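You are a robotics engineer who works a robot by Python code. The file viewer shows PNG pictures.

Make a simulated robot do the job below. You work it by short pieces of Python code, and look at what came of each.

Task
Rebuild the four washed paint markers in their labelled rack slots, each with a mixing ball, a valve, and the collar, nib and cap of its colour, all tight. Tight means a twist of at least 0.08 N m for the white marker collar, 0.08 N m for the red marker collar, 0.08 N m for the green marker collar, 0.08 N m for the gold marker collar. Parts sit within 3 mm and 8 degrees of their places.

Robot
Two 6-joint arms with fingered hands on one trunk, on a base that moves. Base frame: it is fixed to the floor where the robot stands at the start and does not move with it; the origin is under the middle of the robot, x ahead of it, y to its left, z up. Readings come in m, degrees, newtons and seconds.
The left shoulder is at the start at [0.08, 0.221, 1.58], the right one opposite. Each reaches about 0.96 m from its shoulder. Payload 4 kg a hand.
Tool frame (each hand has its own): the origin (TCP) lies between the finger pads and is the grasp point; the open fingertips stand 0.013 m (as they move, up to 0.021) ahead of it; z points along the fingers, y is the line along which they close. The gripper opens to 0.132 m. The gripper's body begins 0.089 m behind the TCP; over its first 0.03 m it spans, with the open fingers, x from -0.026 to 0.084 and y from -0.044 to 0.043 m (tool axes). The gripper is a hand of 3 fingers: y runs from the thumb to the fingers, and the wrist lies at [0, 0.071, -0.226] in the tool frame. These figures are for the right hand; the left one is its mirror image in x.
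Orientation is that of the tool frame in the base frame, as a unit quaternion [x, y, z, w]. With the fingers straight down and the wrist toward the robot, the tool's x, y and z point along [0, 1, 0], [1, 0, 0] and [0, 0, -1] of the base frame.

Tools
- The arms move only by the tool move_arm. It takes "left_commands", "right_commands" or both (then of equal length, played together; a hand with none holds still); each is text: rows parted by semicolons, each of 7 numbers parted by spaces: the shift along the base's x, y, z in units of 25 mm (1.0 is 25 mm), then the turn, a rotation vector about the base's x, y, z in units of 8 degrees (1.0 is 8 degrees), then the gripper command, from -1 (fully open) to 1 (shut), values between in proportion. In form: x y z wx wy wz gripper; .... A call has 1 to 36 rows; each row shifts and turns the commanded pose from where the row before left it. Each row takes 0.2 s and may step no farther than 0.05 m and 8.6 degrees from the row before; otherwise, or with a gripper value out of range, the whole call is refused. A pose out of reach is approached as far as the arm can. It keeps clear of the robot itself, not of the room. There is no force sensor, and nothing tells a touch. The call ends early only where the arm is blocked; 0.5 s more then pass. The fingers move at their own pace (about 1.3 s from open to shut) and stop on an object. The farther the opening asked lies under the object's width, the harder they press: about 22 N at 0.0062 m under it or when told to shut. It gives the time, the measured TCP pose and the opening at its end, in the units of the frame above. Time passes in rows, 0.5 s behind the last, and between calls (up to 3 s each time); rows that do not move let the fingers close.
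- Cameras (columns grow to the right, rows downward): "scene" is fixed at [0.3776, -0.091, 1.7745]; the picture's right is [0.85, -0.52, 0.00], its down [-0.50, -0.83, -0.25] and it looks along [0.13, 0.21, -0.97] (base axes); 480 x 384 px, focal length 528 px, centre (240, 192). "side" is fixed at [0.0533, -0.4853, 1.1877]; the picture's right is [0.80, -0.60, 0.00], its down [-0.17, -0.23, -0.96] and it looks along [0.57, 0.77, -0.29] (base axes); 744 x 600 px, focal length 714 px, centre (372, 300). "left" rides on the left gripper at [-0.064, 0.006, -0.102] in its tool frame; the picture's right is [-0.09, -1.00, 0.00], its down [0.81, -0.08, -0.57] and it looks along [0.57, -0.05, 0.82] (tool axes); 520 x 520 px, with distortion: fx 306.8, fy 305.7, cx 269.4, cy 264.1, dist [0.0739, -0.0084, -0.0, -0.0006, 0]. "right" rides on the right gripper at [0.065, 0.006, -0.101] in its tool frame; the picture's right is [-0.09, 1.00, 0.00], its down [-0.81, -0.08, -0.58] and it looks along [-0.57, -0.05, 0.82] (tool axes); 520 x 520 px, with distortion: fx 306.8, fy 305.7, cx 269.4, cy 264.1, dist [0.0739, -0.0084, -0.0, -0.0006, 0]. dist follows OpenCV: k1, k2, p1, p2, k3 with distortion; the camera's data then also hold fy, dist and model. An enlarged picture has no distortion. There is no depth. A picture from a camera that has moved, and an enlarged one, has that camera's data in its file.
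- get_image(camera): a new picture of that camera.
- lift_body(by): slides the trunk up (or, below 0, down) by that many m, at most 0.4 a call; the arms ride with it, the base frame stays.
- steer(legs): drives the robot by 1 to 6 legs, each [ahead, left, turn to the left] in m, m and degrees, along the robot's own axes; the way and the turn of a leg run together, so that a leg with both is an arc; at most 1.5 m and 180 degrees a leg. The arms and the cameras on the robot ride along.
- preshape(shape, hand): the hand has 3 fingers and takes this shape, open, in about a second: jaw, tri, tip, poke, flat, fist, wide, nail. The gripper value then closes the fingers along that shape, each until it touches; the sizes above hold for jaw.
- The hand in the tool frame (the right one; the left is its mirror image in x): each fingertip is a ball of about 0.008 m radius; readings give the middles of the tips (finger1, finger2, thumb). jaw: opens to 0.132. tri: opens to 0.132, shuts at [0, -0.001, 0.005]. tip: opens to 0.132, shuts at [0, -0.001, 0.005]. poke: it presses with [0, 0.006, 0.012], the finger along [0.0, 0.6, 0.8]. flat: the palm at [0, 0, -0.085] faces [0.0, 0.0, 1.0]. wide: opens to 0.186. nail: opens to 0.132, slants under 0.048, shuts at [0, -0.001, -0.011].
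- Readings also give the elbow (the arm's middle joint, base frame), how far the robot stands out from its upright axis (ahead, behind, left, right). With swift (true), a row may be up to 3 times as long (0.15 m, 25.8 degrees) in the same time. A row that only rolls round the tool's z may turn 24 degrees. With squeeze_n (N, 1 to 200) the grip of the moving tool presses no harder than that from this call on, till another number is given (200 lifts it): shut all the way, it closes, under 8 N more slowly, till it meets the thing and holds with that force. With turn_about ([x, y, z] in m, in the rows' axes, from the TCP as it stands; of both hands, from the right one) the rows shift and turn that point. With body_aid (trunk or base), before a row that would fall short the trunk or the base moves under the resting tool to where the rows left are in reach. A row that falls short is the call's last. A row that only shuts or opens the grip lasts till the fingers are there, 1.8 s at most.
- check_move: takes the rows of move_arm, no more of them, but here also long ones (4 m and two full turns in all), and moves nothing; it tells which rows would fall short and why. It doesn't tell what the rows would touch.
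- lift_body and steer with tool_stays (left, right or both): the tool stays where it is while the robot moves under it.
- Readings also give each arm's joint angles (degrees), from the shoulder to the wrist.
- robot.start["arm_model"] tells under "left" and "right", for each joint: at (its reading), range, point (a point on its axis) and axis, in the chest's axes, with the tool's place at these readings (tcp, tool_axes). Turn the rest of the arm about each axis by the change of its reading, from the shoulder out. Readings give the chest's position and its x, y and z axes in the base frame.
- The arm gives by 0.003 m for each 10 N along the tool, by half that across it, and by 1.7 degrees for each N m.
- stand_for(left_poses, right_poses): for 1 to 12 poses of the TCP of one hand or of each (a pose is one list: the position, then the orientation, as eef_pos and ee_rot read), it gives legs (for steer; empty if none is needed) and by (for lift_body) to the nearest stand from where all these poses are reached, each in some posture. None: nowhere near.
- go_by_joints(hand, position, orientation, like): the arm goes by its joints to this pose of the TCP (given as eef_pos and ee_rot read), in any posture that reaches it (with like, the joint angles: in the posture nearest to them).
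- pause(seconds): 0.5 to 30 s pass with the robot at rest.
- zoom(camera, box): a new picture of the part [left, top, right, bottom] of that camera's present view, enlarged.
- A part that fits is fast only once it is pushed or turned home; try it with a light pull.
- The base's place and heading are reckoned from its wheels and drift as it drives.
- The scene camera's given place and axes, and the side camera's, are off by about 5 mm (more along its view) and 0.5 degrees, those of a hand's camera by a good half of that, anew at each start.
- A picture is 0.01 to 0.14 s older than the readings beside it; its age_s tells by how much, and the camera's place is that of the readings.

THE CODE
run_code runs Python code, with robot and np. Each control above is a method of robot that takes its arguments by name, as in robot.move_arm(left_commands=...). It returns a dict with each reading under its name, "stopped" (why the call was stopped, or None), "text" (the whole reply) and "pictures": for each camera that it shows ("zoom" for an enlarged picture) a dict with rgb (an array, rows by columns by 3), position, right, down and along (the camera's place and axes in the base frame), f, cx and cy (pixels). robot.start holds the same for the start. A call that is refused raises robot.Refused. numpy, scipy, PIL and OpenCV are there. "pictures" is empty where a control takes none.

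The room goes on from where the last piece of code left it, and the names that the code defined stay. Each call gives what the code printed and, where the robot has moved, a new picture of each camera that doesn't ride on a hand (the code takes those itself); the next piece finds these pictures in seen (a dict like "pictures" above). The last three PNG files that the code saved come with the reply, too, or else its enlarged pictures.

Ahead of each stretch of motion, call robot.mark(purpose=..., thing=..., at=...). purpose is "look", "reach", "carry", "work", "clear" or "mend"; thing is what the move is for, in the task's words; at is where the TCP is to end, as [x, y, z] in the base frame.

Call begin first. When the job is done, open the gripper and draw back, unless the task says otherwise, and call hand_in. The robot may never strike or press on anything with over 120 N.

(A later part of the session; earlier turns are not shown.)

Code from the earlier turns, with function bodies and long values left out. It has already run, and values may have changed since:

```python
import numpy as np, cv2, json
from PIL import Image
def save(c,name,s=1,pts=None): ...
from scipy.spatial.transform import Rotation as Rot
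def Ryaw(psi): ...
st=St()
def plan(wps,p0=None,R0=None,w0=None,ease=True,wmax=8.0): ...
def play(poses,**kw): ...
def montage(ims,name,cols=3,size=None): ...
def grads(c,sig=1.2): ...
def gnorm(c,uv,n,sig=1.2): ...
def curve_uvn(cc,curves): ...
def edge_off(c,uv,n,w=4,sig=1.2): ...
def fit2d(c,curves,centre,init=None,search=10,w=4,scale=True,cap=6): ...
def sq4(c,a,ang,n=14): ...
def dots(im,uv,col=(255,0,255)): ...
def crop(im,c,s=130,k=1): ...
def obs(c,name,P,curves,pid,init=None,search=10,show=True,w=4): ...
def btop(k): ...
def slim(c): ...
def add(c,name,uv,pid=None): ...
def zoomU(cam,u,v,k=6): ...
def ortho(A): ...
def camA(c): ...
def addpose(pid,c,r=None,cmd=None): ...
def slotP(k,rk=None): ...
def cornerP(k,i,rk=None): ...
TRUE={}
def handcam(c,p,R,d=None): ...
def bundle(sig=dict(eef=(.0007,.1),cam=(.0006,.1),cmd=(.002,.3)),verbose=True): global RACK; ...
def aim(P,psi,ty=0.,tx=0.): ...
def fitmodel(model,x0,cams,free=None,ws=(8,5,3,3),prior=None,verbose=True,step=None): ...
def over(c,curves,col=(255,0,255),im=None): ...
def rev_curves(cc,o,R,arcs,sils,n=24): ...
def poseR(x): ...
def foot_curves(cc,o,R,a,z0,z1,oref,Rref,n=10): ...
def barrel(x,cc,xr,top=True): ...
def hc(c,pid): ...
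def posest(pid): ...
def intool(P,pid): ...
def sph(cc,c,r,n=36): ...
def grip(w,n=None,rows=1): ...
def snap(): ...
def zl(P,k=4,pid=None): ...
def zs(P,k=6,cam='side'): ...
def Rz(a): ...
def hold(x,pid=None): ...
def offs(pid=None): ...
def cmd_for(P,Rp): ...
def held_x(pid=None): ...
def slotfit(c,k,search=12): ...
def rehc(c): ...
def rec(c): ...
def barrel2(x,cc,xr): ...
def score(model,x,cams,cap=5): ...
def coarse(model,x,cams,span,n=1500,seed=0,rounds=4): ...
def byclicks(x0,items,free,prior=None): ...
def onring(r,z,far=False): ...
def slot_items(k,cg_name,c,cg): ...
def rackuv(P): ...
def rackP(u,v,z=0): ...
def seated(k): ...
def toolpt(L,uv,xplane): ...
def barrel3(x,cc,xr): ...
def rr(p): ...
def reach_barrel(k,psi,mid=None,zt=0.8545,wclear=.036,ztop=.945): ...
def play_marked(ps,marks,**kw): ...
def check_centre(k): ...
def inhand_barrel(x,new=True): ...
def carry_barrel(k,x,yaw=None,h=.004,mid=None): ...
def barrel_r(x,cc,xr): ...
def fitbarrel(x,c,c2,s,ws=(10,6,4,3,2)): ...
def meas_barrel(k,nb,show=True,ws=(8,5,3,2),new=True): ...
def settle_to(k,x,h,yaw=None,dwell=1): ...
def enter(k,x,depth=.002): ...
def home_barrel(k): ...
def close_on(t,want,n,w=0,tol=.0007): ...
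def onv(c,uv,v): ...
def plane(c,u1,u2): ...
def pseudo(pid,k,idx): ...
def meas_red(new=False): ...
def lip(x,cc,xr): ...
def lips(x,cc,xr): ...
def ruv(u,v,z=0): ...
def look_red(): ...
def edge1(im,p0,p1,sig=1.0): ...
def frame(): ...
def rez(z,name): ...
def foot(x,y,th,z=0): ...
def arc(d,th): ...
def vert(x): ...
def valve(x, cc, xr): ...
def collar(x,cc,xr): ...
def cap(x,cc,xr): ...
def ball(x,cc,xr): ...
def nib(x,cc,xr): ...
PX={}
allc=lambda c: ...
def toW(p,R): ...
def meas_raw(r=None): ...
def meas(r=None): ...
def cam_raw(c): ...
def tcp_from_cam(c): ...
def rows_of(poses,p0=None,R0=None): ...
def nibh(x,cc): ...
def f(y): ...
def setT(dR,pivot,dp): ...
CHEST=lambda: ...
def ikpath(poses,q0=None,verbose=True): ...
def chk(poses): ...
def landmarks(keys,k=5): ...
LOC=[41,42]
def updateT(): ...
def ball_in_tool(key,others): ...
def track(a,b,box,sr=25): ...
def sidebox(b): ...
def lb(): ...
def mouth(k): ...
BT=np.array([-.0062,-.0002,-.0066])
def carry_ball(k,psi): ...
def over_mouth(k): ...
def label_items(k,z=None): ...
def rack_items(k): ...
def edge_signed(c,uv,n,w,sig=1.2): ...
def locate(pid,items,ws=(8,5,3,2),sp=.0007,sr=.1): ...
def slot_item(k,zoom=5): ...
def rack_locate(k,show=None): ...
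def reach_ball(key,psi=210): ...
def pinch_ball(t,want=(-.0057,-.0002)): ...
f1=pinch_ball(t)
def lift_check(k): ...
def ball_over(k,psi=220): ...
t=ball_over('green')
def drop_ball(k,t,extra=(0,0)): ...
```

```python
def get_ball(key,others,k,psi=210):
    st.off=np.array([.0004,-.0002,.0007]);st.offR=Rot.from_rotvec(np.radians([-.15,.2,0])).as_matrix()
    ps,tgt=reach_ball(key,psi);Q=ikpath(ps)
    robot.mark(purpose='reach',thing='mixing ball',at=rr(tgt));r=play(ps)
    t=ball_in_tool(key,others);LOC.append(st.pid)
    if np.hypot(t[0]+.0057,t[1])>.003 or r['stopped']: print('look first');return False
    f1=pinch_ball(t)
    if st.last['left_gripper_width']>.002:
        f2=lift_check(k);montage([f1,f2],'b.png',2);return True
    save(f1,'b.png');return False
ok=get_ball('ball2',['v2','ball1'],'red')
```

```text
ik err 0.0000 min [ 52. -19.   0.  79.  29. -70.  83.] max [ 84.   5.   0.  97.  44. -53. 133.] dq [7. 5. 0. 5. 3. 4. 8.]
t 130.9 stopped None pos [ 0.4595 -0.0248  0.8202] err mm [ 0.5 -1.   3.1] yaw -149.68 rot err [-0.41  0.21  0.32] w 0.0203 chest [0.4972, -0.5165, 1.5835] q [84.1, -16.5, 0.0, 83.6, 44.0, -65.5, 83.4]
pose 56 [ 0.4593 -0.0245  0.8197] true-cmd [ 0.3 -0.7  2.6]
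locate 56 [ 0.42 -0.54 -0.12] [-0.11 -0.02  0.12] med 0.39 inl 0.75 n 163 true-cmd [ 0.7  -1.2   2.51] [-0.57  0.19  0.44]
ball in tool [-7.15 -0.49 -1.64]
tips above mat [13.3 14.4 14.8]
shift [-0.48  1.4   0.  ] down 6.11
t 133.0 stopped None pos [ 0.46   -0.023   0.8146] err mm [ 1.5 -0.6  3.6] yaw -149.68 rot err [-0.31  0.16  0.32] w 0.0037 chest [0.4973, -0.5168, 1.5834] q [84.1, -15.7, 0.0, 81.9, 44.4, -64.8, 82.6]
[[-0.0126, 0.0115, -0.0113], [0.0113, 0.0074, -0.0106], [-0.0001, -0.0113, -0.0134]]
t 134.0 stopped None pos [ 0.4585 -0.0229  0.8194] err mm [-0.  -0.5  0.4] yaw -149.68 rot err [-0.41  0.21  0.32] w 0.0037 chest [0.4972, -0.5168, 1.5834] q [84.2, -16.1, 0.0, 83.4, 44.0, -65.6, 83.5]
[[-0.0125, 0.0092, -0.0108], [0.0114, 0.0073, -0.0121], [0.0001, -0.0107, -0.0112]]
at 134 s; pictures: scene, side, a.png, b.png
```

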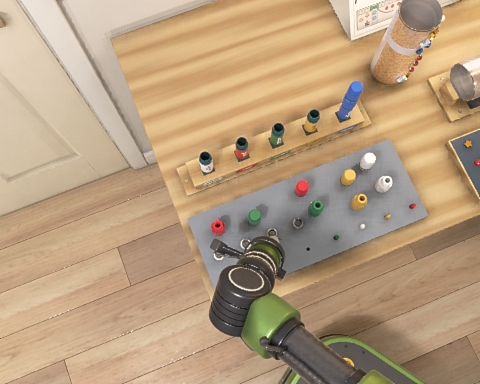

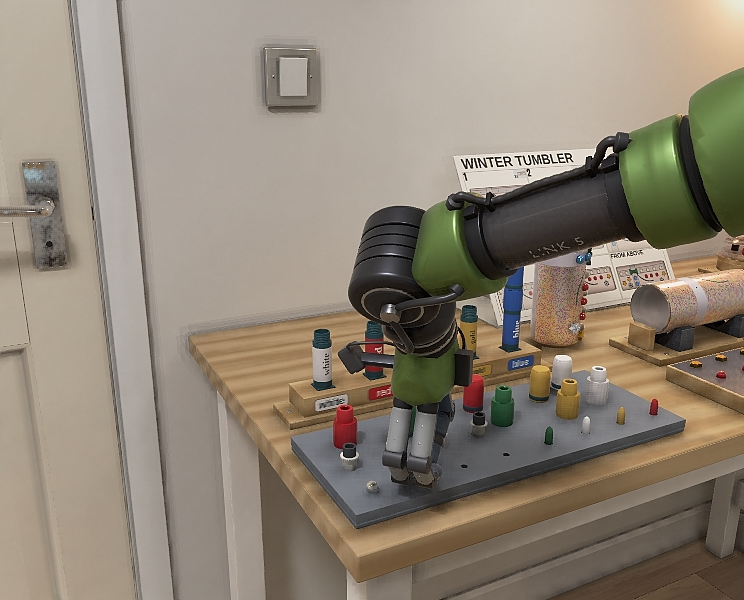

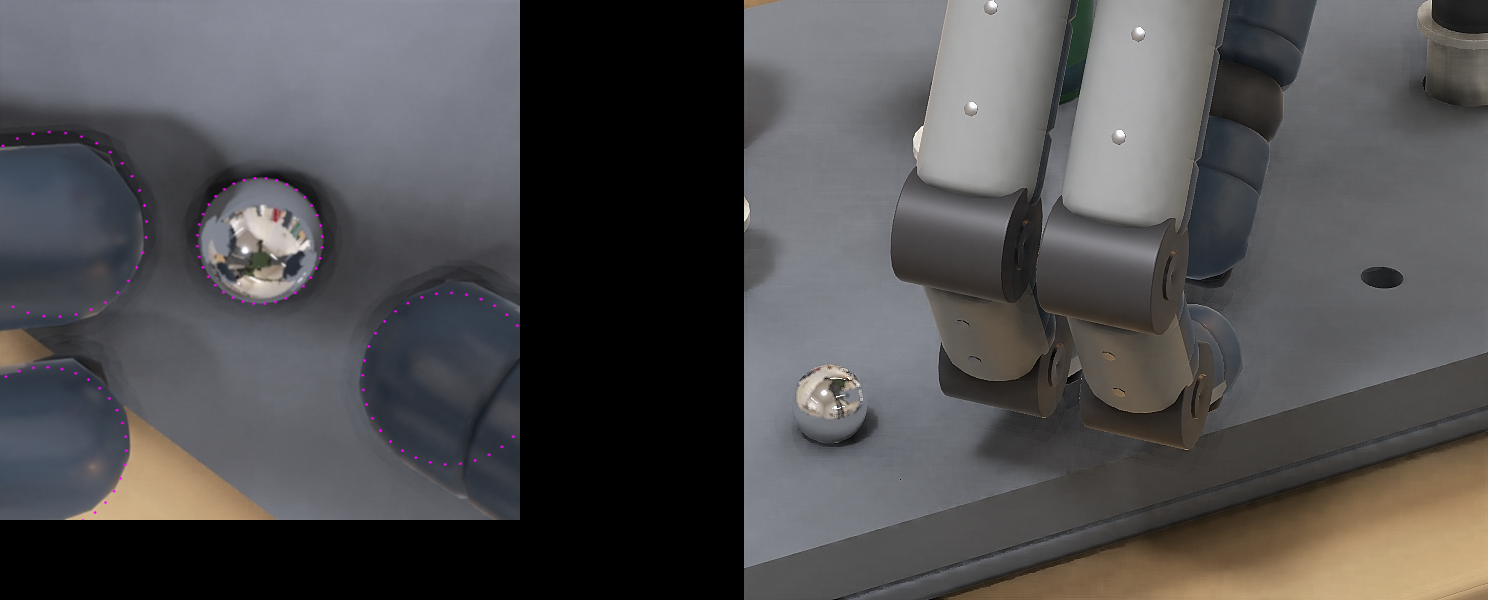

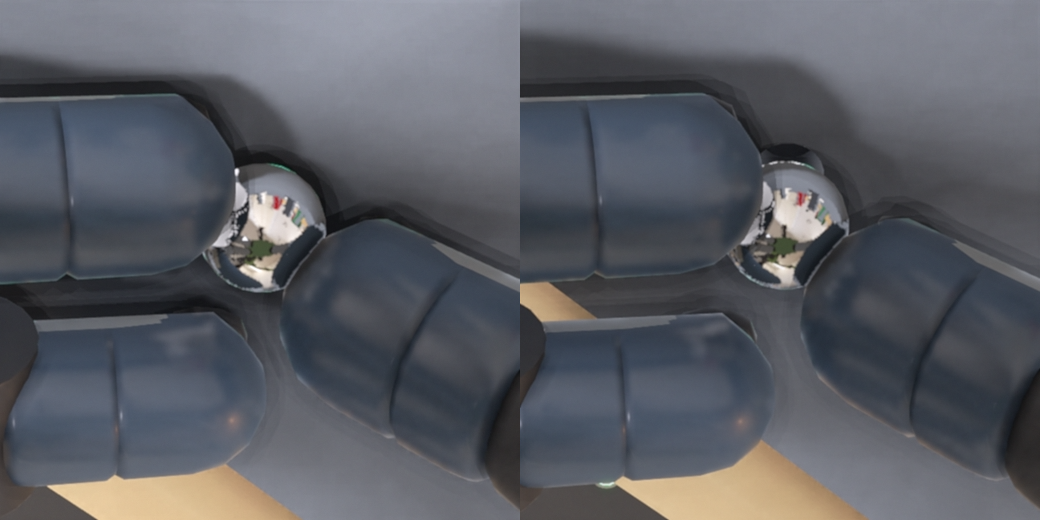

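```python
st.off=np.array([.0008,-.0003,.0005]);st.offR=Rot.from_rotvec(np.radians([-.1,.2,0])).as_matrix()
t=ball_over('red',222);Image.open('a.png').save('b.png')
if np.hypot(*(t-BT)[:2])<.004 and st.last['left_gripper_width']>.002: drop_ball('red',t,(.0003,-.0002))
```

```text
t 136.8 stopped None pos [0.5526 0.1745 0.9079] err mm [1.  0.3 2.9] yaw -137.84 rot err [-0.2   0.25  0.16] w 0.0036 chest [0.4964, -0.5154, 1.5838] q [61.5, 5.0, 0.0, 78.0, 32.5, -56.4, 124.2]
pose 57 [0.5518 0.174  0.9074] true-cmd [ 0.1 -0.2  2.4]
locate 57 [ 0.58 -0.69  0.21] [-0.02 -0.01  0.01] med 0.08 inl 1.00 n 57 true-cmd [ 0.71 -0.87  2.62] [-0.27  0.3   0.19]
mouth - ball, tool mm [-0.36 -0.49 10.11]
shift [-0.23  0.68 -2.31]
t 138.2 stopped None pos [0.5519 0.1743 0.9043] err mm [ 0.5 -0.6  1.6] yaw -137.84 rot err [-0.1   0.2   0.16] w 0.0209 chest [0.4964, -0.5155, 1.5838] q [61.5, 5.2, 0.0, 77.3, 32.7, -55.9, 123.9]
pose 58 [0.5521 0.1746 0.9053] true-cmd [ 0.6 -0.3  2.6]
mouth in tool [-5.4 -0.   1.2]
at 138 s; pictures: scene, side, b.png, a.png
```

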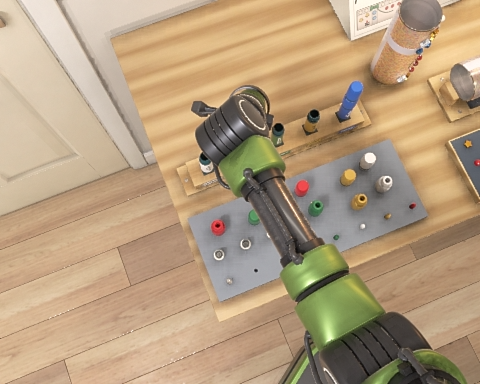

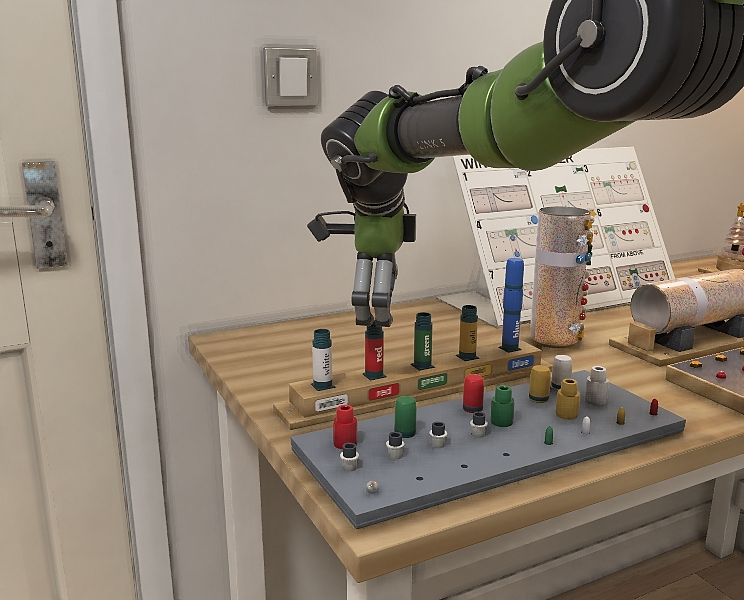

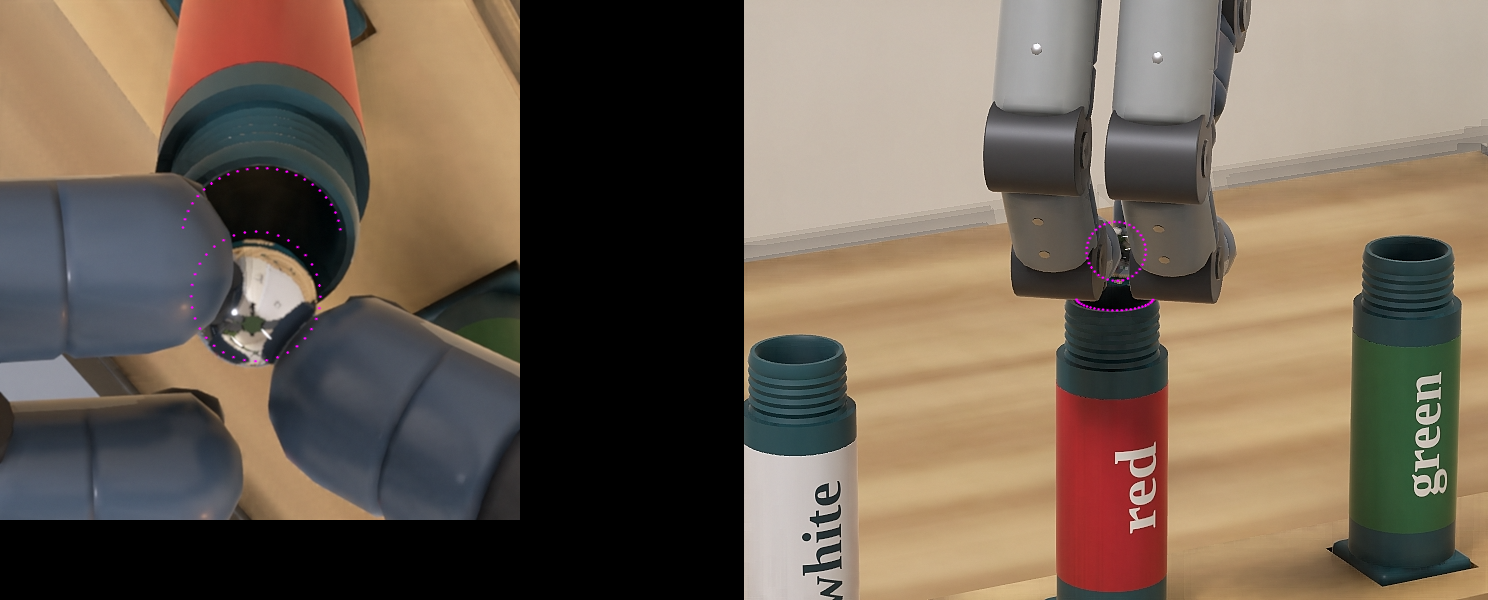

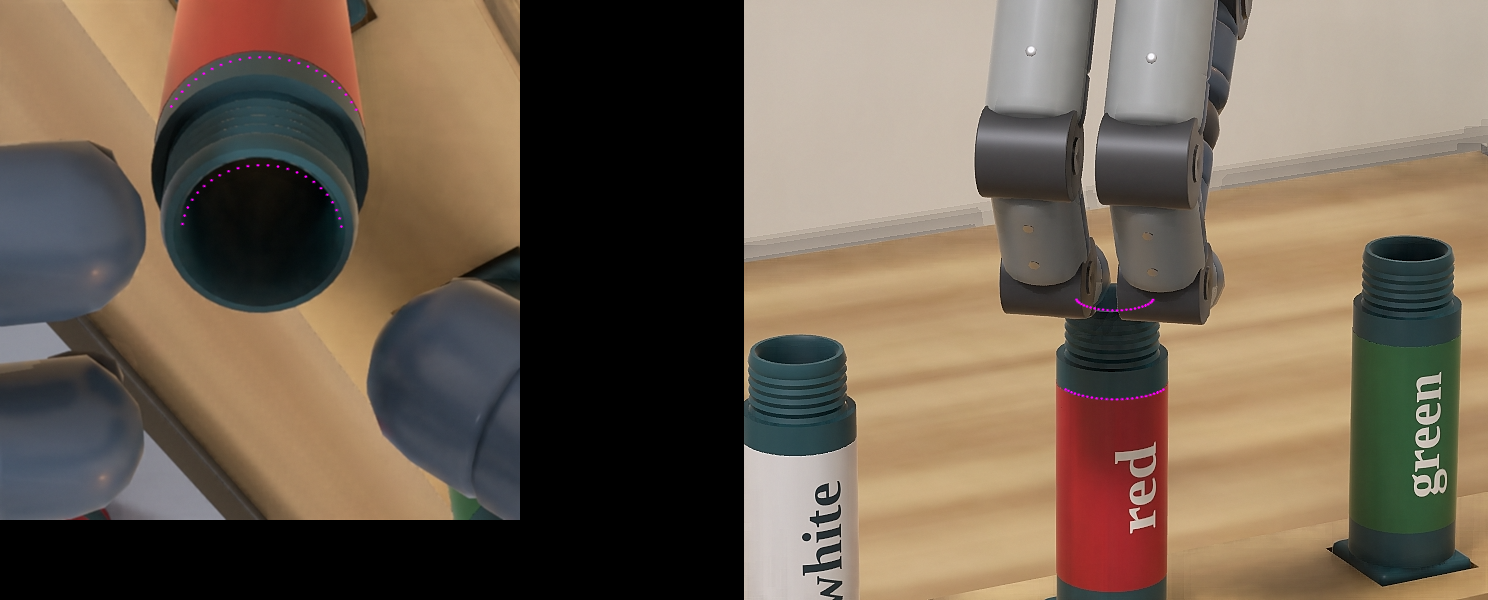

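```python
def get_ball(key,others,k,psi=210):
    st.off=np.array([.0005,-.0005,.0018]);st.offR=Rot.from_rotvec(np.radians([-.3,.2,.2])).as_matrix()
    ps,tgt=reach_ball(key,psi);Q=ikpath(ps)
    robot.mark(purpose='reach',thing='mixing ball',at=rr(tgt));r=play(ps)
    t=ball_in_tool(key,others);LOC.append(st.pid)
    if np.hypot(t[0]+.0057,t[1])>.003 or r['stopped']: print('look first');return False
    f1=pinch_ball(t)
    if st.last['left_gripper_width']>.002:
        f2=lift_check(k);montage([f1,f2],'b.png',2);return True
    save(f1,'b.png');return False
ok=get_ball('ball1',['v1'],'white',218)
```

```text
ik err 0.0000 min [ 61. -16.   0.  78.  32. -72.  82.] max [ 94.   5.   0.  96.  44. -57. 125.] dq [7. 5. 0. 5. 2. 3. 7.]
t 141.2 stopped None pos [ 0.4092 -0.0154  0.8182] err mm [ 0.7 -1.   2.2] yaw -141.89 rot err [-0.2   0.15  0.31] w 0.021 chest [0.4969, -0.5159, 1.5836] q [93.9, -13.6, 0.0, 80.9, 43.9, -66.8, 81.7]
pose 59 [ 0.4088 -0.0148  0.8175] true-cmd [ 0.3 -0.4  1.5]
locate 59 [ 0.14 -0.13 -0.18] [-0.06 -0.02  0.11] med 0.22 inl 0.90 n 120 true-cmd [ 0.43 -0.58  1.3 ] [-0.26  0.15  0.34]
ball in tool [-6.17 -0.32 -3.9 ]
tips above mat [11.1 12.2 12.9]
shift [-0.19  0.45  0.  ] down 3.8
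t 143.0 stopped None pos [ 0.4095 -0.0144  0.8142] err mm [ 1.2 -0.4  2. ] yaw -142.04 rot err [-0.09  0.1   0.16] w 0.0036 chest [0.4969, -0.5161, 1.5835] q [93.9, -13.3, 0.0, 80.0, 44.1, -66.3, 81.2]
[[-0.0118, 0.0106, -0.0099], [0.0112, 0.0075, -0.0099], [-0.0004, -0.0107, -0.0127]]
t 144.0 stopped None pos [ 0.4085 -0.0149  0.8211] err mm [ 0.2 -0.9  0.9] yaw -142.04 rot err [-0.09  0.1   0.16] w 0.0031 chest [0.4969, -0.5161, 1.5835] q [93.9, -13.9, 0.0, 81.9, 43.7, -67.2, 82.2]
[[-0.0118, 0.0106, -0.0099], [0.0112, 0.0075, -0.0099], [0.0001, -0.0113, -0.0123]]
at 144 s; pictures: scene, side, a.png, b.png
```

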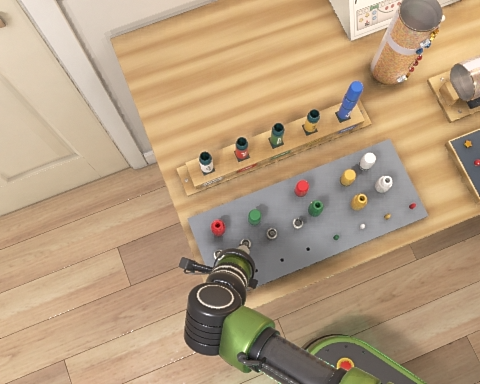

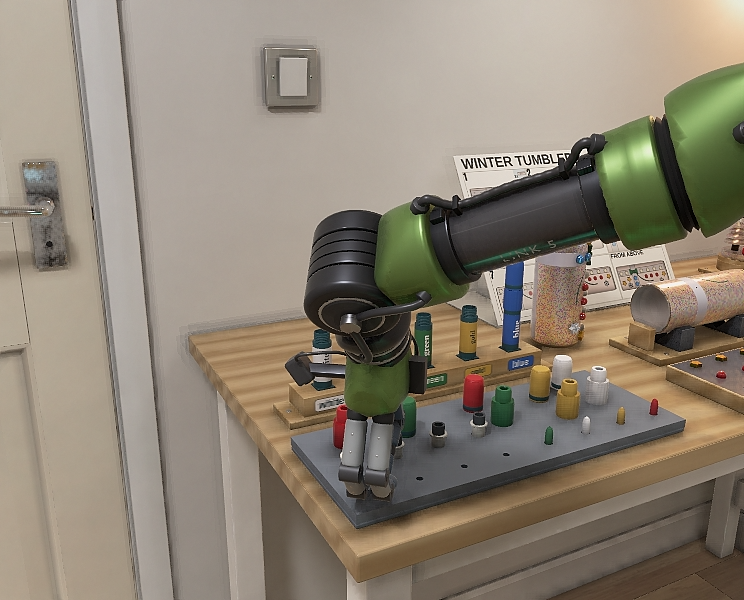

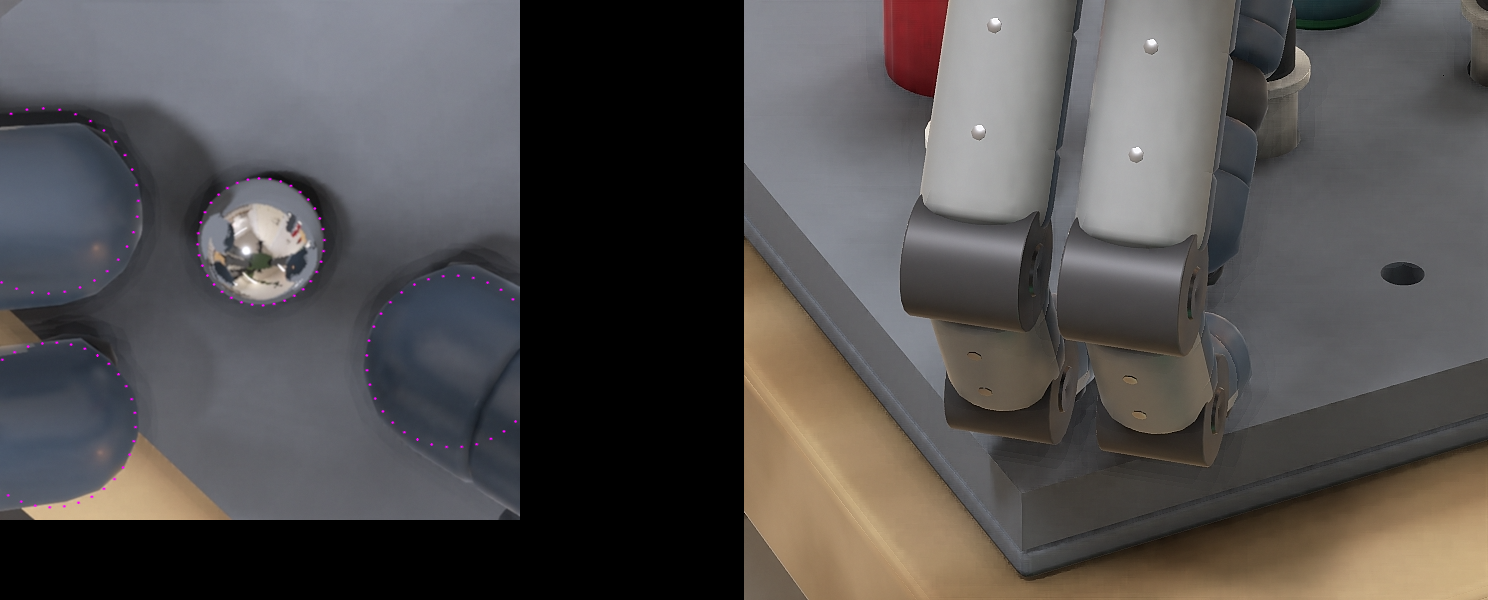

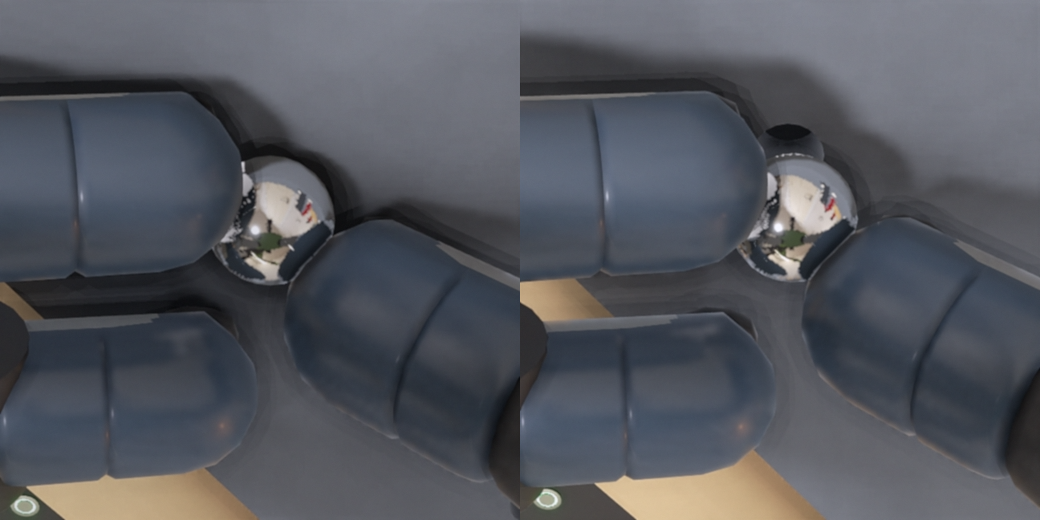

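```python
import inspect
print(BT)
st.off=np.array([.0007,-.0007,.002]); t=ball_over('white',222)
```

```text
[-0.0062 -0.0002 -0.0066]
t 146.8 stopped None pos [0.4827 0.1861 0.9053] err mm [-0.1 -0.1  1.8] yaw -138.09 rot err [-0.4   0.25  0.11] w 0.0031 chest [0.4964, -0.5159, 1.5835] q [71.2, 7.3, 0.0, 74.7, 36.4, -61.2, 114.2]
pose 60 [0.4822 0.187  0.905 ] true-cmd [-0.6  0.8  1.5]
locate 60 [ 0.75 -1.06  0.27] [-0.03 -0.02  0.  ] med 0.12 inl 1.00 n 68 true-cmd [ 0.15 -0.26  1.81] [-0.49  0.26  0.09]
mouth - ball, tool mm [ 0.7 -0.1  7.8]
at 147 s; pictures: scene, side, a.png
```

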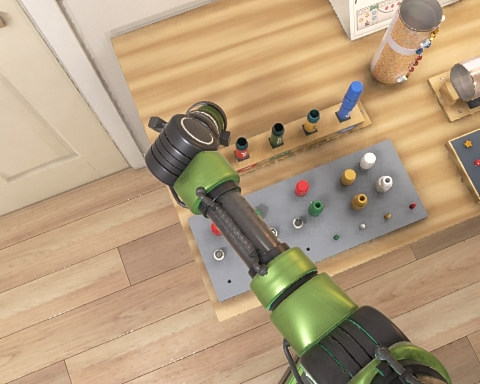

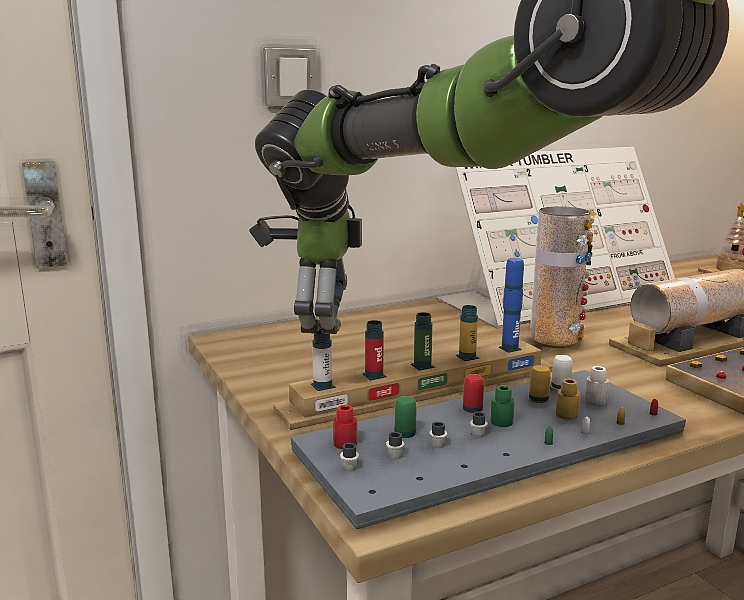

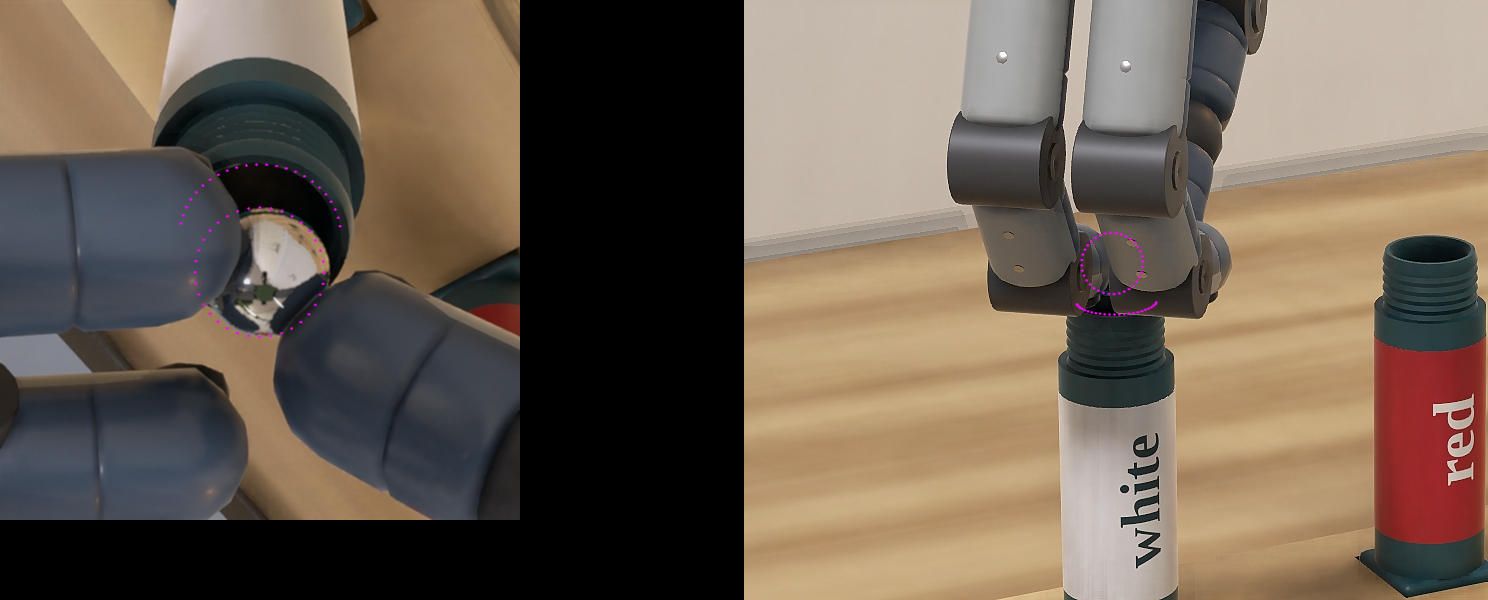

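```python
drop_ball('white',t,(-.0003,-.0008))
print(st.p,st.w)
```

```text
shift [ 0.15 -1.21 -0.  ]
t 148.2 stopped None pos [0.4833 0.1841 0.9048] err mm [ 0.4 -0.8  1.3] yaw -138.09 rot err [-0.3   0.2   0.11] w 0.0211 chest [0.4964, -0.5161, 1.5835] q [71.2, 6.9, 0.0, 75.2, 36.4, -61.1, 114.2]
pose 61 [0.4824 0.184  0.9046] true-cmd [-0.6 -1.   1.2]
mouth in tool [-6.6 -2.   0.6]
[0.4829 0.185  0.9035] 0.021
at 148 s; pictures: scene, side, a.png
```

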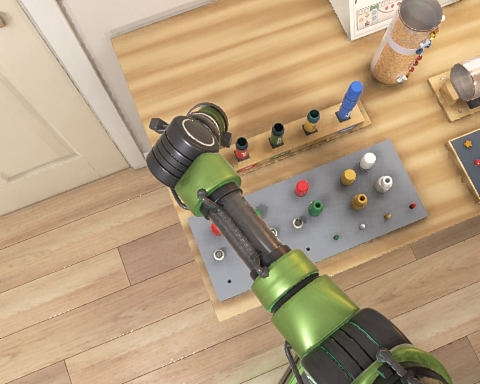

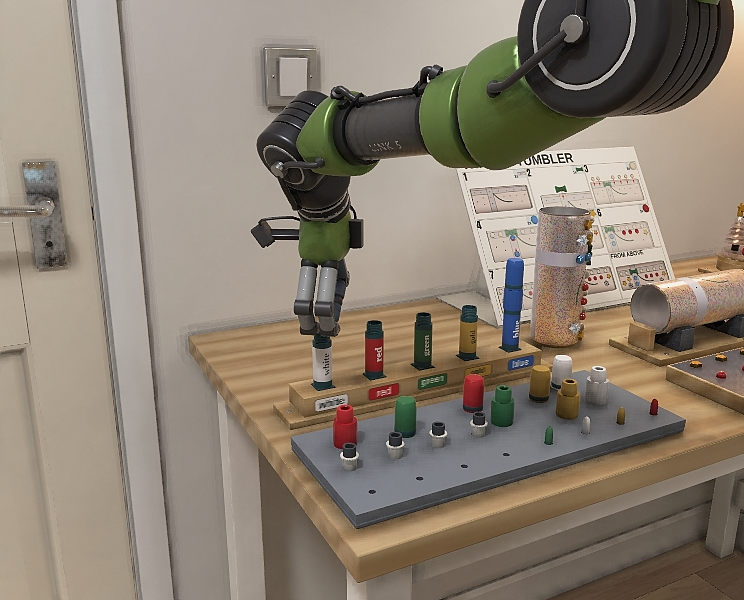

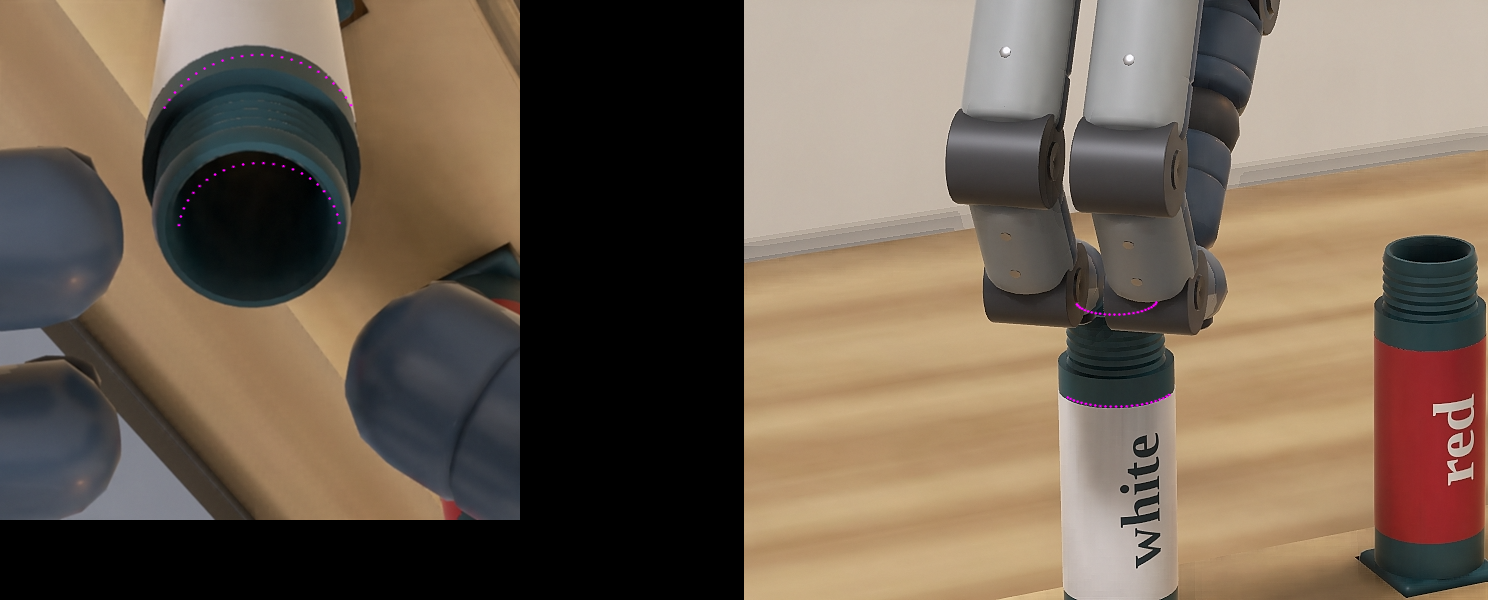

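```python
R=Ryaw(222);co=R@np.array([-.064,.006,0]);P=mouth('white')-co;P[2]=.935;print(P)
robot.mark(purpose='clear',thing='mixing ball',at=rr(P))
ps=plan([dict(p=st.p+[0,0,.022],v=.015,r=.018),dict(p=P,v=.03,w=.05)])
r=play(ps)
robot.mark(purpose='reach',thing='valve',at=rr(PX['v4'][:3]))
r=robot.preshape(shape='jaw',hand='left');st.last=r;st.w=.132
print(r['text'][:1500])
snap();z=zl(mouth('white')+[0,0,-.03],6)
im=z['rgb'].astype(float);b=np.clip((im/255)**.45*255,0,255).astype(np.uint8)
montage([st.L,z,b],'a.png',3)
```

```text
[0.5268 0.1467 0.935 ]
t 149.8 stopped None pos [0.5263 0.1463 0.9359] err mm [-0.5 -0.4  0.9] yaw -138.09 rot err [-0.3   0.2   0.11] w 0.0498 chest [0.4964, -0.5163, 1.5836] q [65.1, -0.4, 0.0, 89.1, 32.3, -63.1, 124.1]
clock: 150.7
left_eef_pos: [0.5324, 0.1408, 0.9349]
left_ee_rot: [0.913, -0.408, 0.0, 0.0]
left_gripper_width: 0.1272
left_shape: jaw
left_fingertips: [[-0.0122, 0.07, 0.0059], [0.0123, 0.0703, 0.0061], [0.0, -0.0699, 0.0051]]
left_joint angles: [65.0, -0.4, 0.0, 89.0, 32.3, -63.1, 124.1]
left_elbow: [0.4745, -0.2501, 1.2089]
right_eef_pos: [1.1536, -0.344, 1.0868]
right_ee_rot: [0.541, 0.841, -0.001, -0.001]
right_gripper_width: 0.1318
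right_shape: jaw
right_fingertips: [[0.0131, 0.0741, 0.0053], [-0.012, 0.0735, 0.005], [-0.0003, -0.0746, 0.0037]]
right_joint angles: [-9.1, 60.9, 0.0, 15.0, 6.4, -115.4, 9.8]
right_elbow: [0.9446, -0.4957, 1.4323]
trunk travel left (down, up): [-0.836, 0.004]
robot x, y, heading: [0.4936, -0.5169, 24.3]
stands out: [0.803, 0.29, 0.67, 0.301]
chest position: [0.4965, -0.5163, 1.5835]
chest axes: [[0.9104, 0.4136, -0.0026], [-0.4136, 0.9105, -0.001], [0.002, 0.002, 1.0]]
pose 62 [0.5268 0.1458 0.9355] true-cmd [ 0.  -0.9  0.5]
at 151 s; pictures: scene, side, a.png
```

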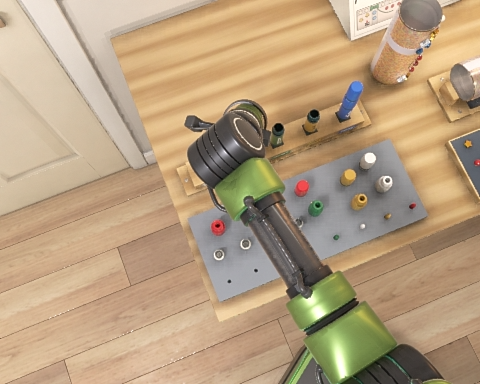

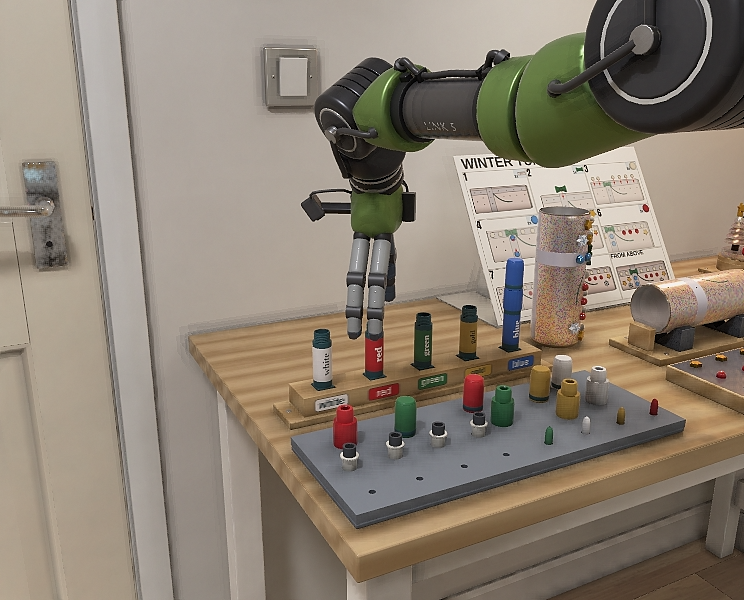

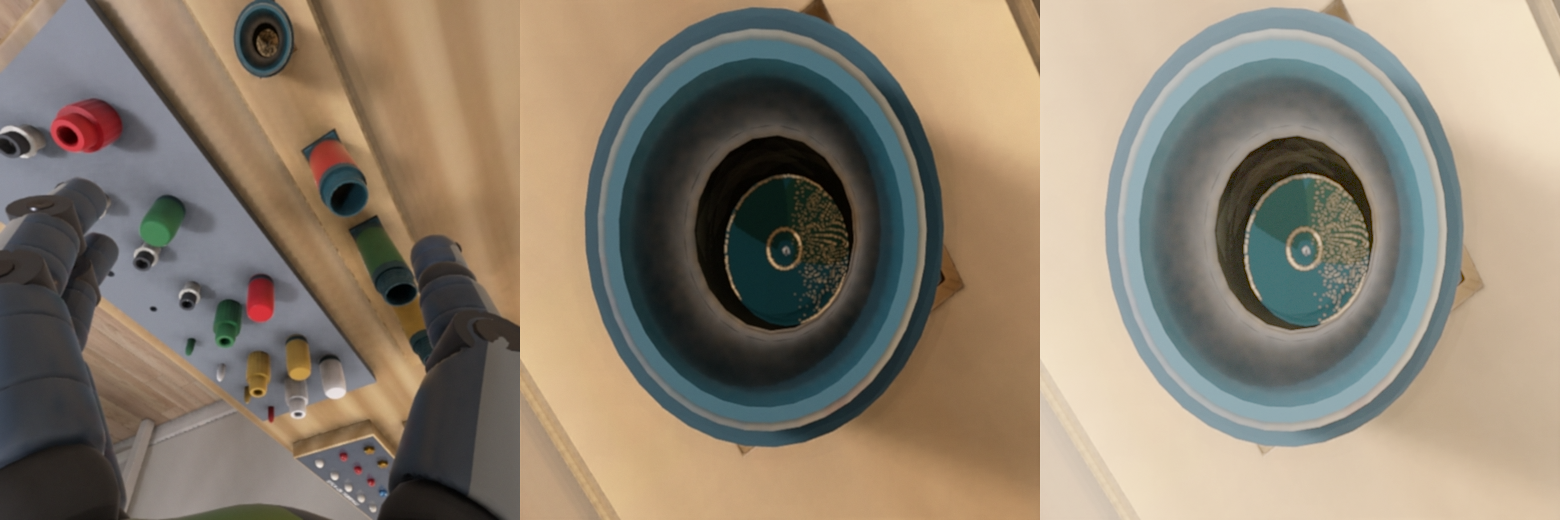

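```python
VT=np.array([0,.003,.001])
def reach_plan(key,psi,T,w,via=(),up=.045):
    Rt=Ryaw(psi);tgt=PX[key][:3]-Rt@T-st.off
    ps=plan(list(via)+[dict(p=tgt+[0,0,up],R=st.offR.T@Rt,w=w,v=.035,r=.03),dict(p=tgt+[0,0,.01],v=.02),dict(p=tgt,v=.008)])
    return ps+[ps[-1]],tgt
def measure_part(key,keys,T,fn):
    snap();it=landmarks(keys);locate(st.pid,it,ws=(8,5,3,2));LOC.append(st.pid)
    t=intool(PX[key][:3],st.pid);print(key,'in tool mm',np.round(t*1e3,2),'want',T*1e3,'tips',st.last['left_fingertips'])
    s=zs(PX[key][:3]+[0,0,-.005],6)
    montage([over(rehc(i[0]),i[1]) for i in it[:2]]+[over(s,fn(PX[key],s,PX[key]))],'a.png',3)
    return t
st.off=np.array([.0003,-.0004,.0018])
print(PX['v4'],np.round(np.degrees(Rot.from_matrix(st.offR).as_rotvec()),2))
ps,tgt=reach_plan('v4',222,VT,.022,up=.06)
for p,R,w in ps: print(np.round(p,4),round(w,3))
chk(ps)
```

```text
[ 0.5673  0.0136  0.8402  0.      0.      0.      0.0068  0.0049  0.0093  0.0073 -0.0112 -0.0132] [-0.3  0.2  0.2]
[0.5312 0.133  0.9313] 0.121
[0.5393 0.1082 0.9245] 0.1
[0.5473 0.0834 0.9178] 0.079
[0.5554 0.0586 0.911 ] 0.058
[0.5631 0.0346 0.9035] 0.037
[0.5679 0.0201 0.8893] 0.022
[0.5692 0.016  0.8709] 0.022
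[0.5692 0.016  0.8519] 0.022
[0.5692 0.016  0.8428] 0.022
[0.5692 0.016  0.8394] 0.022
[0.5692 0.016  0.8394] 0.022
every row is in reach
at 151 s; pictures: scene, side
```

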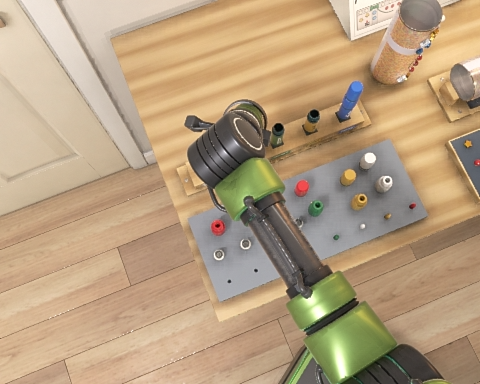

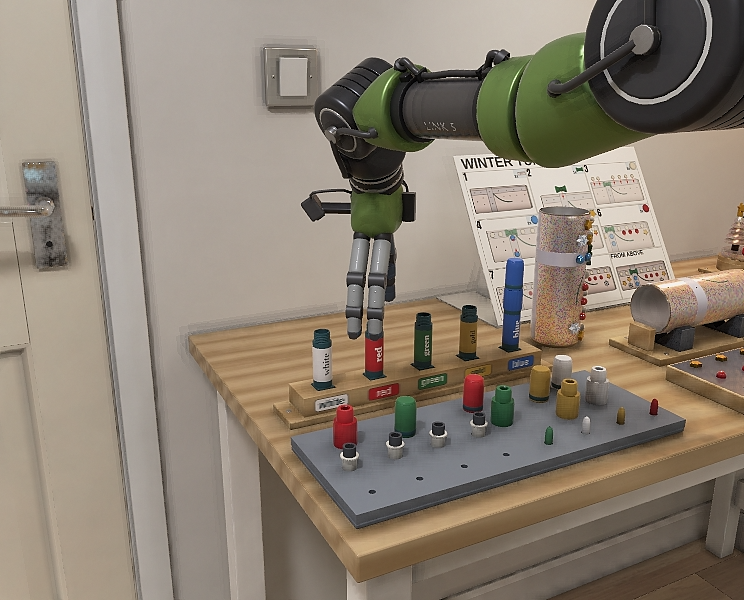

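```python
r=play(ps)
t=measure_part('v4',['v4','v3'],VT,valve)
save(st.L,'b.png')
```

```text
t 153.5 stopped None pos [0.5705 0.0151 0.8413] err mm [ 1.3 -0.8  1.8] yaw -138.09 rot err [-0.3   0.2   0.11] w 0.0231 chest [0.4973, -0.5161, 1.5837] q [55.0, -15.2, 0.0, 86.6, 35.0, -43.3, 122.5]
pose 63 [0.5703 0.0147 0.8408] true-cmd [ 1.1 -1.3  1.4]
locate 63 [-0.5  -0.14 -0.48] [0.01 0.03 0.12] med 0.39 inl 0.87 n 137 true-cmd [ 0.63 -1.39  0.88] [-0.32  0.25  0.24]
v4 in tool mm [-0.96  2.58  0.08] want [0. 3. 1.] tips [[-0.0116, 0.0193, 0.0044], [0.0116, 0.0189, 0.0049], [0.0002, -0.0186, 0.0048]]
at 153 s; pictures: scene, side, b.png
```

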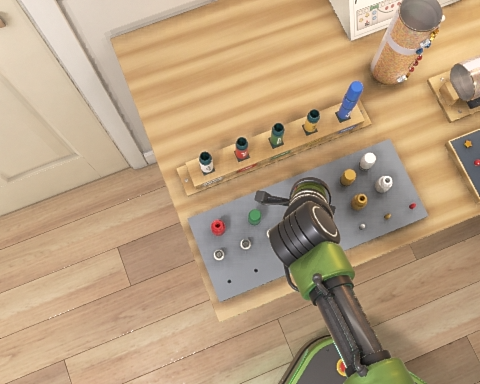

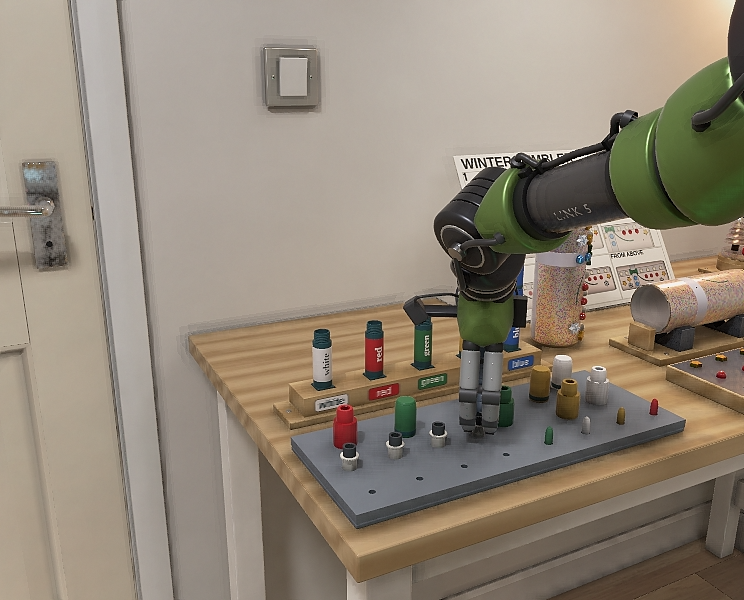

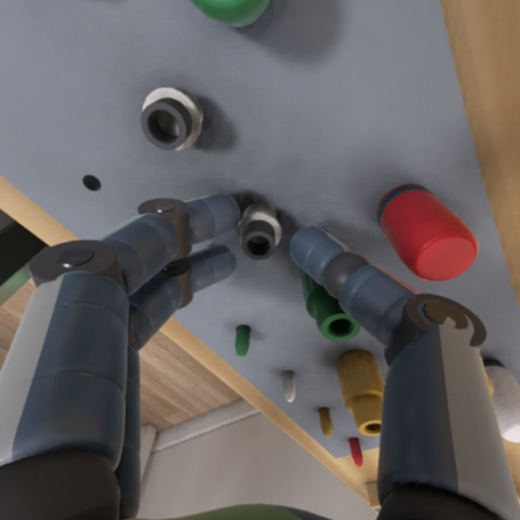

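View a.png

```text
The path a.png is not an absolute path, it should start with `/`. Maybe you meant /a.png?
```

```python
z=zl(PX['v4'][:3]+[0,0,-.005],5);s=zs(PX['v4'][:3]+[0,0,-.005],6);it=landmarks(['v4','v3'])
montage([over(rehc(it[0][0]),it[0][1]),over(rehc(it[1][0]),it[1][1]),over(s,valve(PX['v4'],s,PX['v4']))],'a.png',3)
```

```text
at 153 s; pictures: none, as the robot has not moved
```

```python
montage([over(rehc(it[0][0]),it[0][1]),over(s,valve(PX['v4'],s,PX['v4']))],'a.png',2)
montage([over(rehc(it[1][0]),it[1][1])],'b.png',2)
```

```text
at 153 s; pictures: a.png, b.png
```

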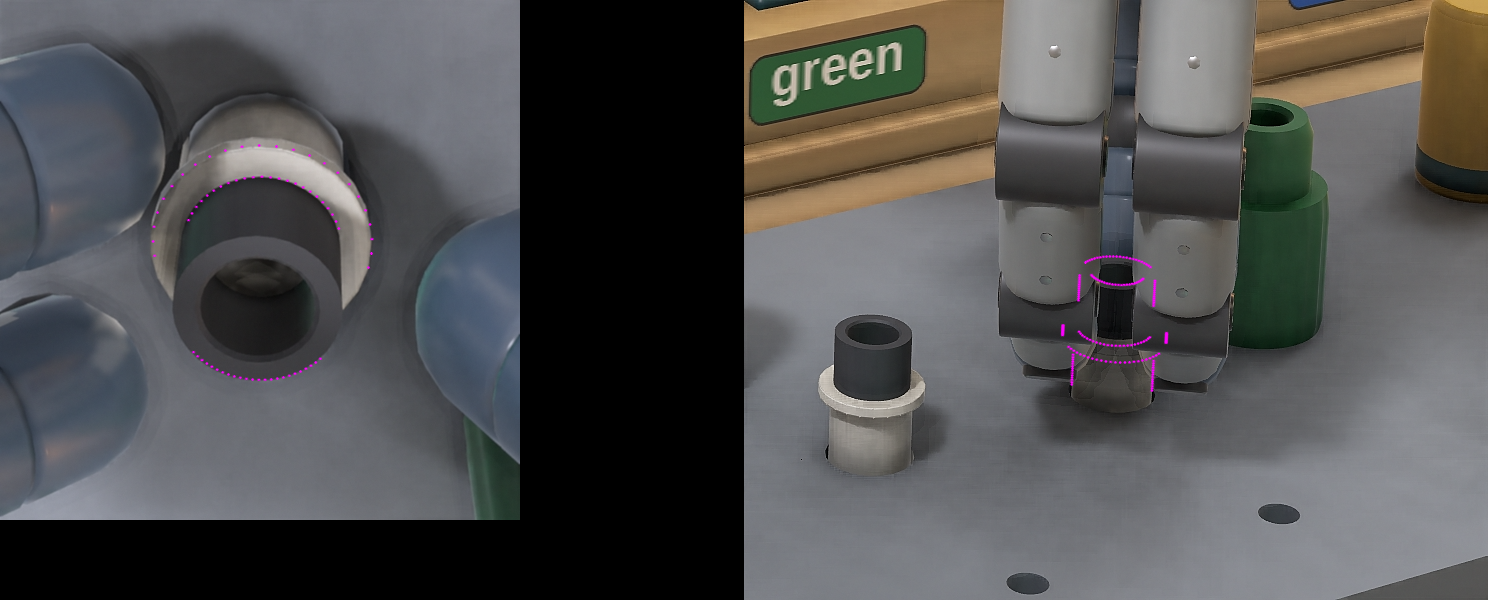

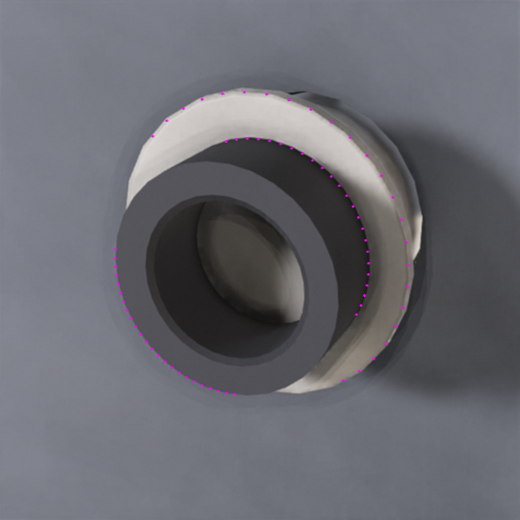

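```python
VT=np.array([0,.003,.0007])
def centre_close(t,T,n,w1=None,wend=0):
    d=TRUE[st.pid][1]@(t-T);p=st.p+d;print('shift',np.round(d*1e3,2))
    ps=[(p,st.R,st.w if w1 is None else w1)] if np.linalg.norm(d)>.0005 else []
    r=play(ps+[(p if ps else st.p,st.R,wend)],squeeze_n=n);print(r['left_fingertips']);return r
r=centre_close(t,VT,5,w1=.017)
snap();it=landmarks(['v3']);locate(st.pid,it,ws=(8,5,3,2))
z=zl(PX['v4'][:3]+[0,0,-.005],5);s=zs(PX['v4'][:3]+[0,0,-.005],6);it=landmarks(['v4'])
print(np.round(intool(PX['v4'][:3],st.pid)*1e3,2))
montage([over(rehc(it[0][0]),it[0][1]),over(s,valve(PX['v4'],s,PX['v4']))],'a.png',2)
```

```text
shift [-0.33  0.99  0.62]
t 155.1 stopped None pos [0.5685 0.0143 0.8418] err mm [-0.3 -2.6  1.7] yaw -138.09 rot err [-0.36  0.35  0.11] w 0.0044 chest [0.4958, -0.5177, 1.5835] q [55.0, -15.1, 0.0, 86.7, 34.8, -43.5, 122.7]
[[-0.013, 0.0087, 0.0053], [0.0121, 0.0084, 0.0059], [-0.0003, -0.012, 0.0039]]
pose 64 [0.569  0.0149 0.8412] true-cmd [ 0.1 -2.1  1.1]
locate 64 [ 0.03 -0.26  0.13] [0. 0. 0.] med 0.17 inl 0.89 n 71 true-cmd [ 0.17 -2.34  1.28] [-0.39  0.38  0.11]
[-0.39  2.02  1.11]
at 155 s; pictures: scene, side, a.png
```

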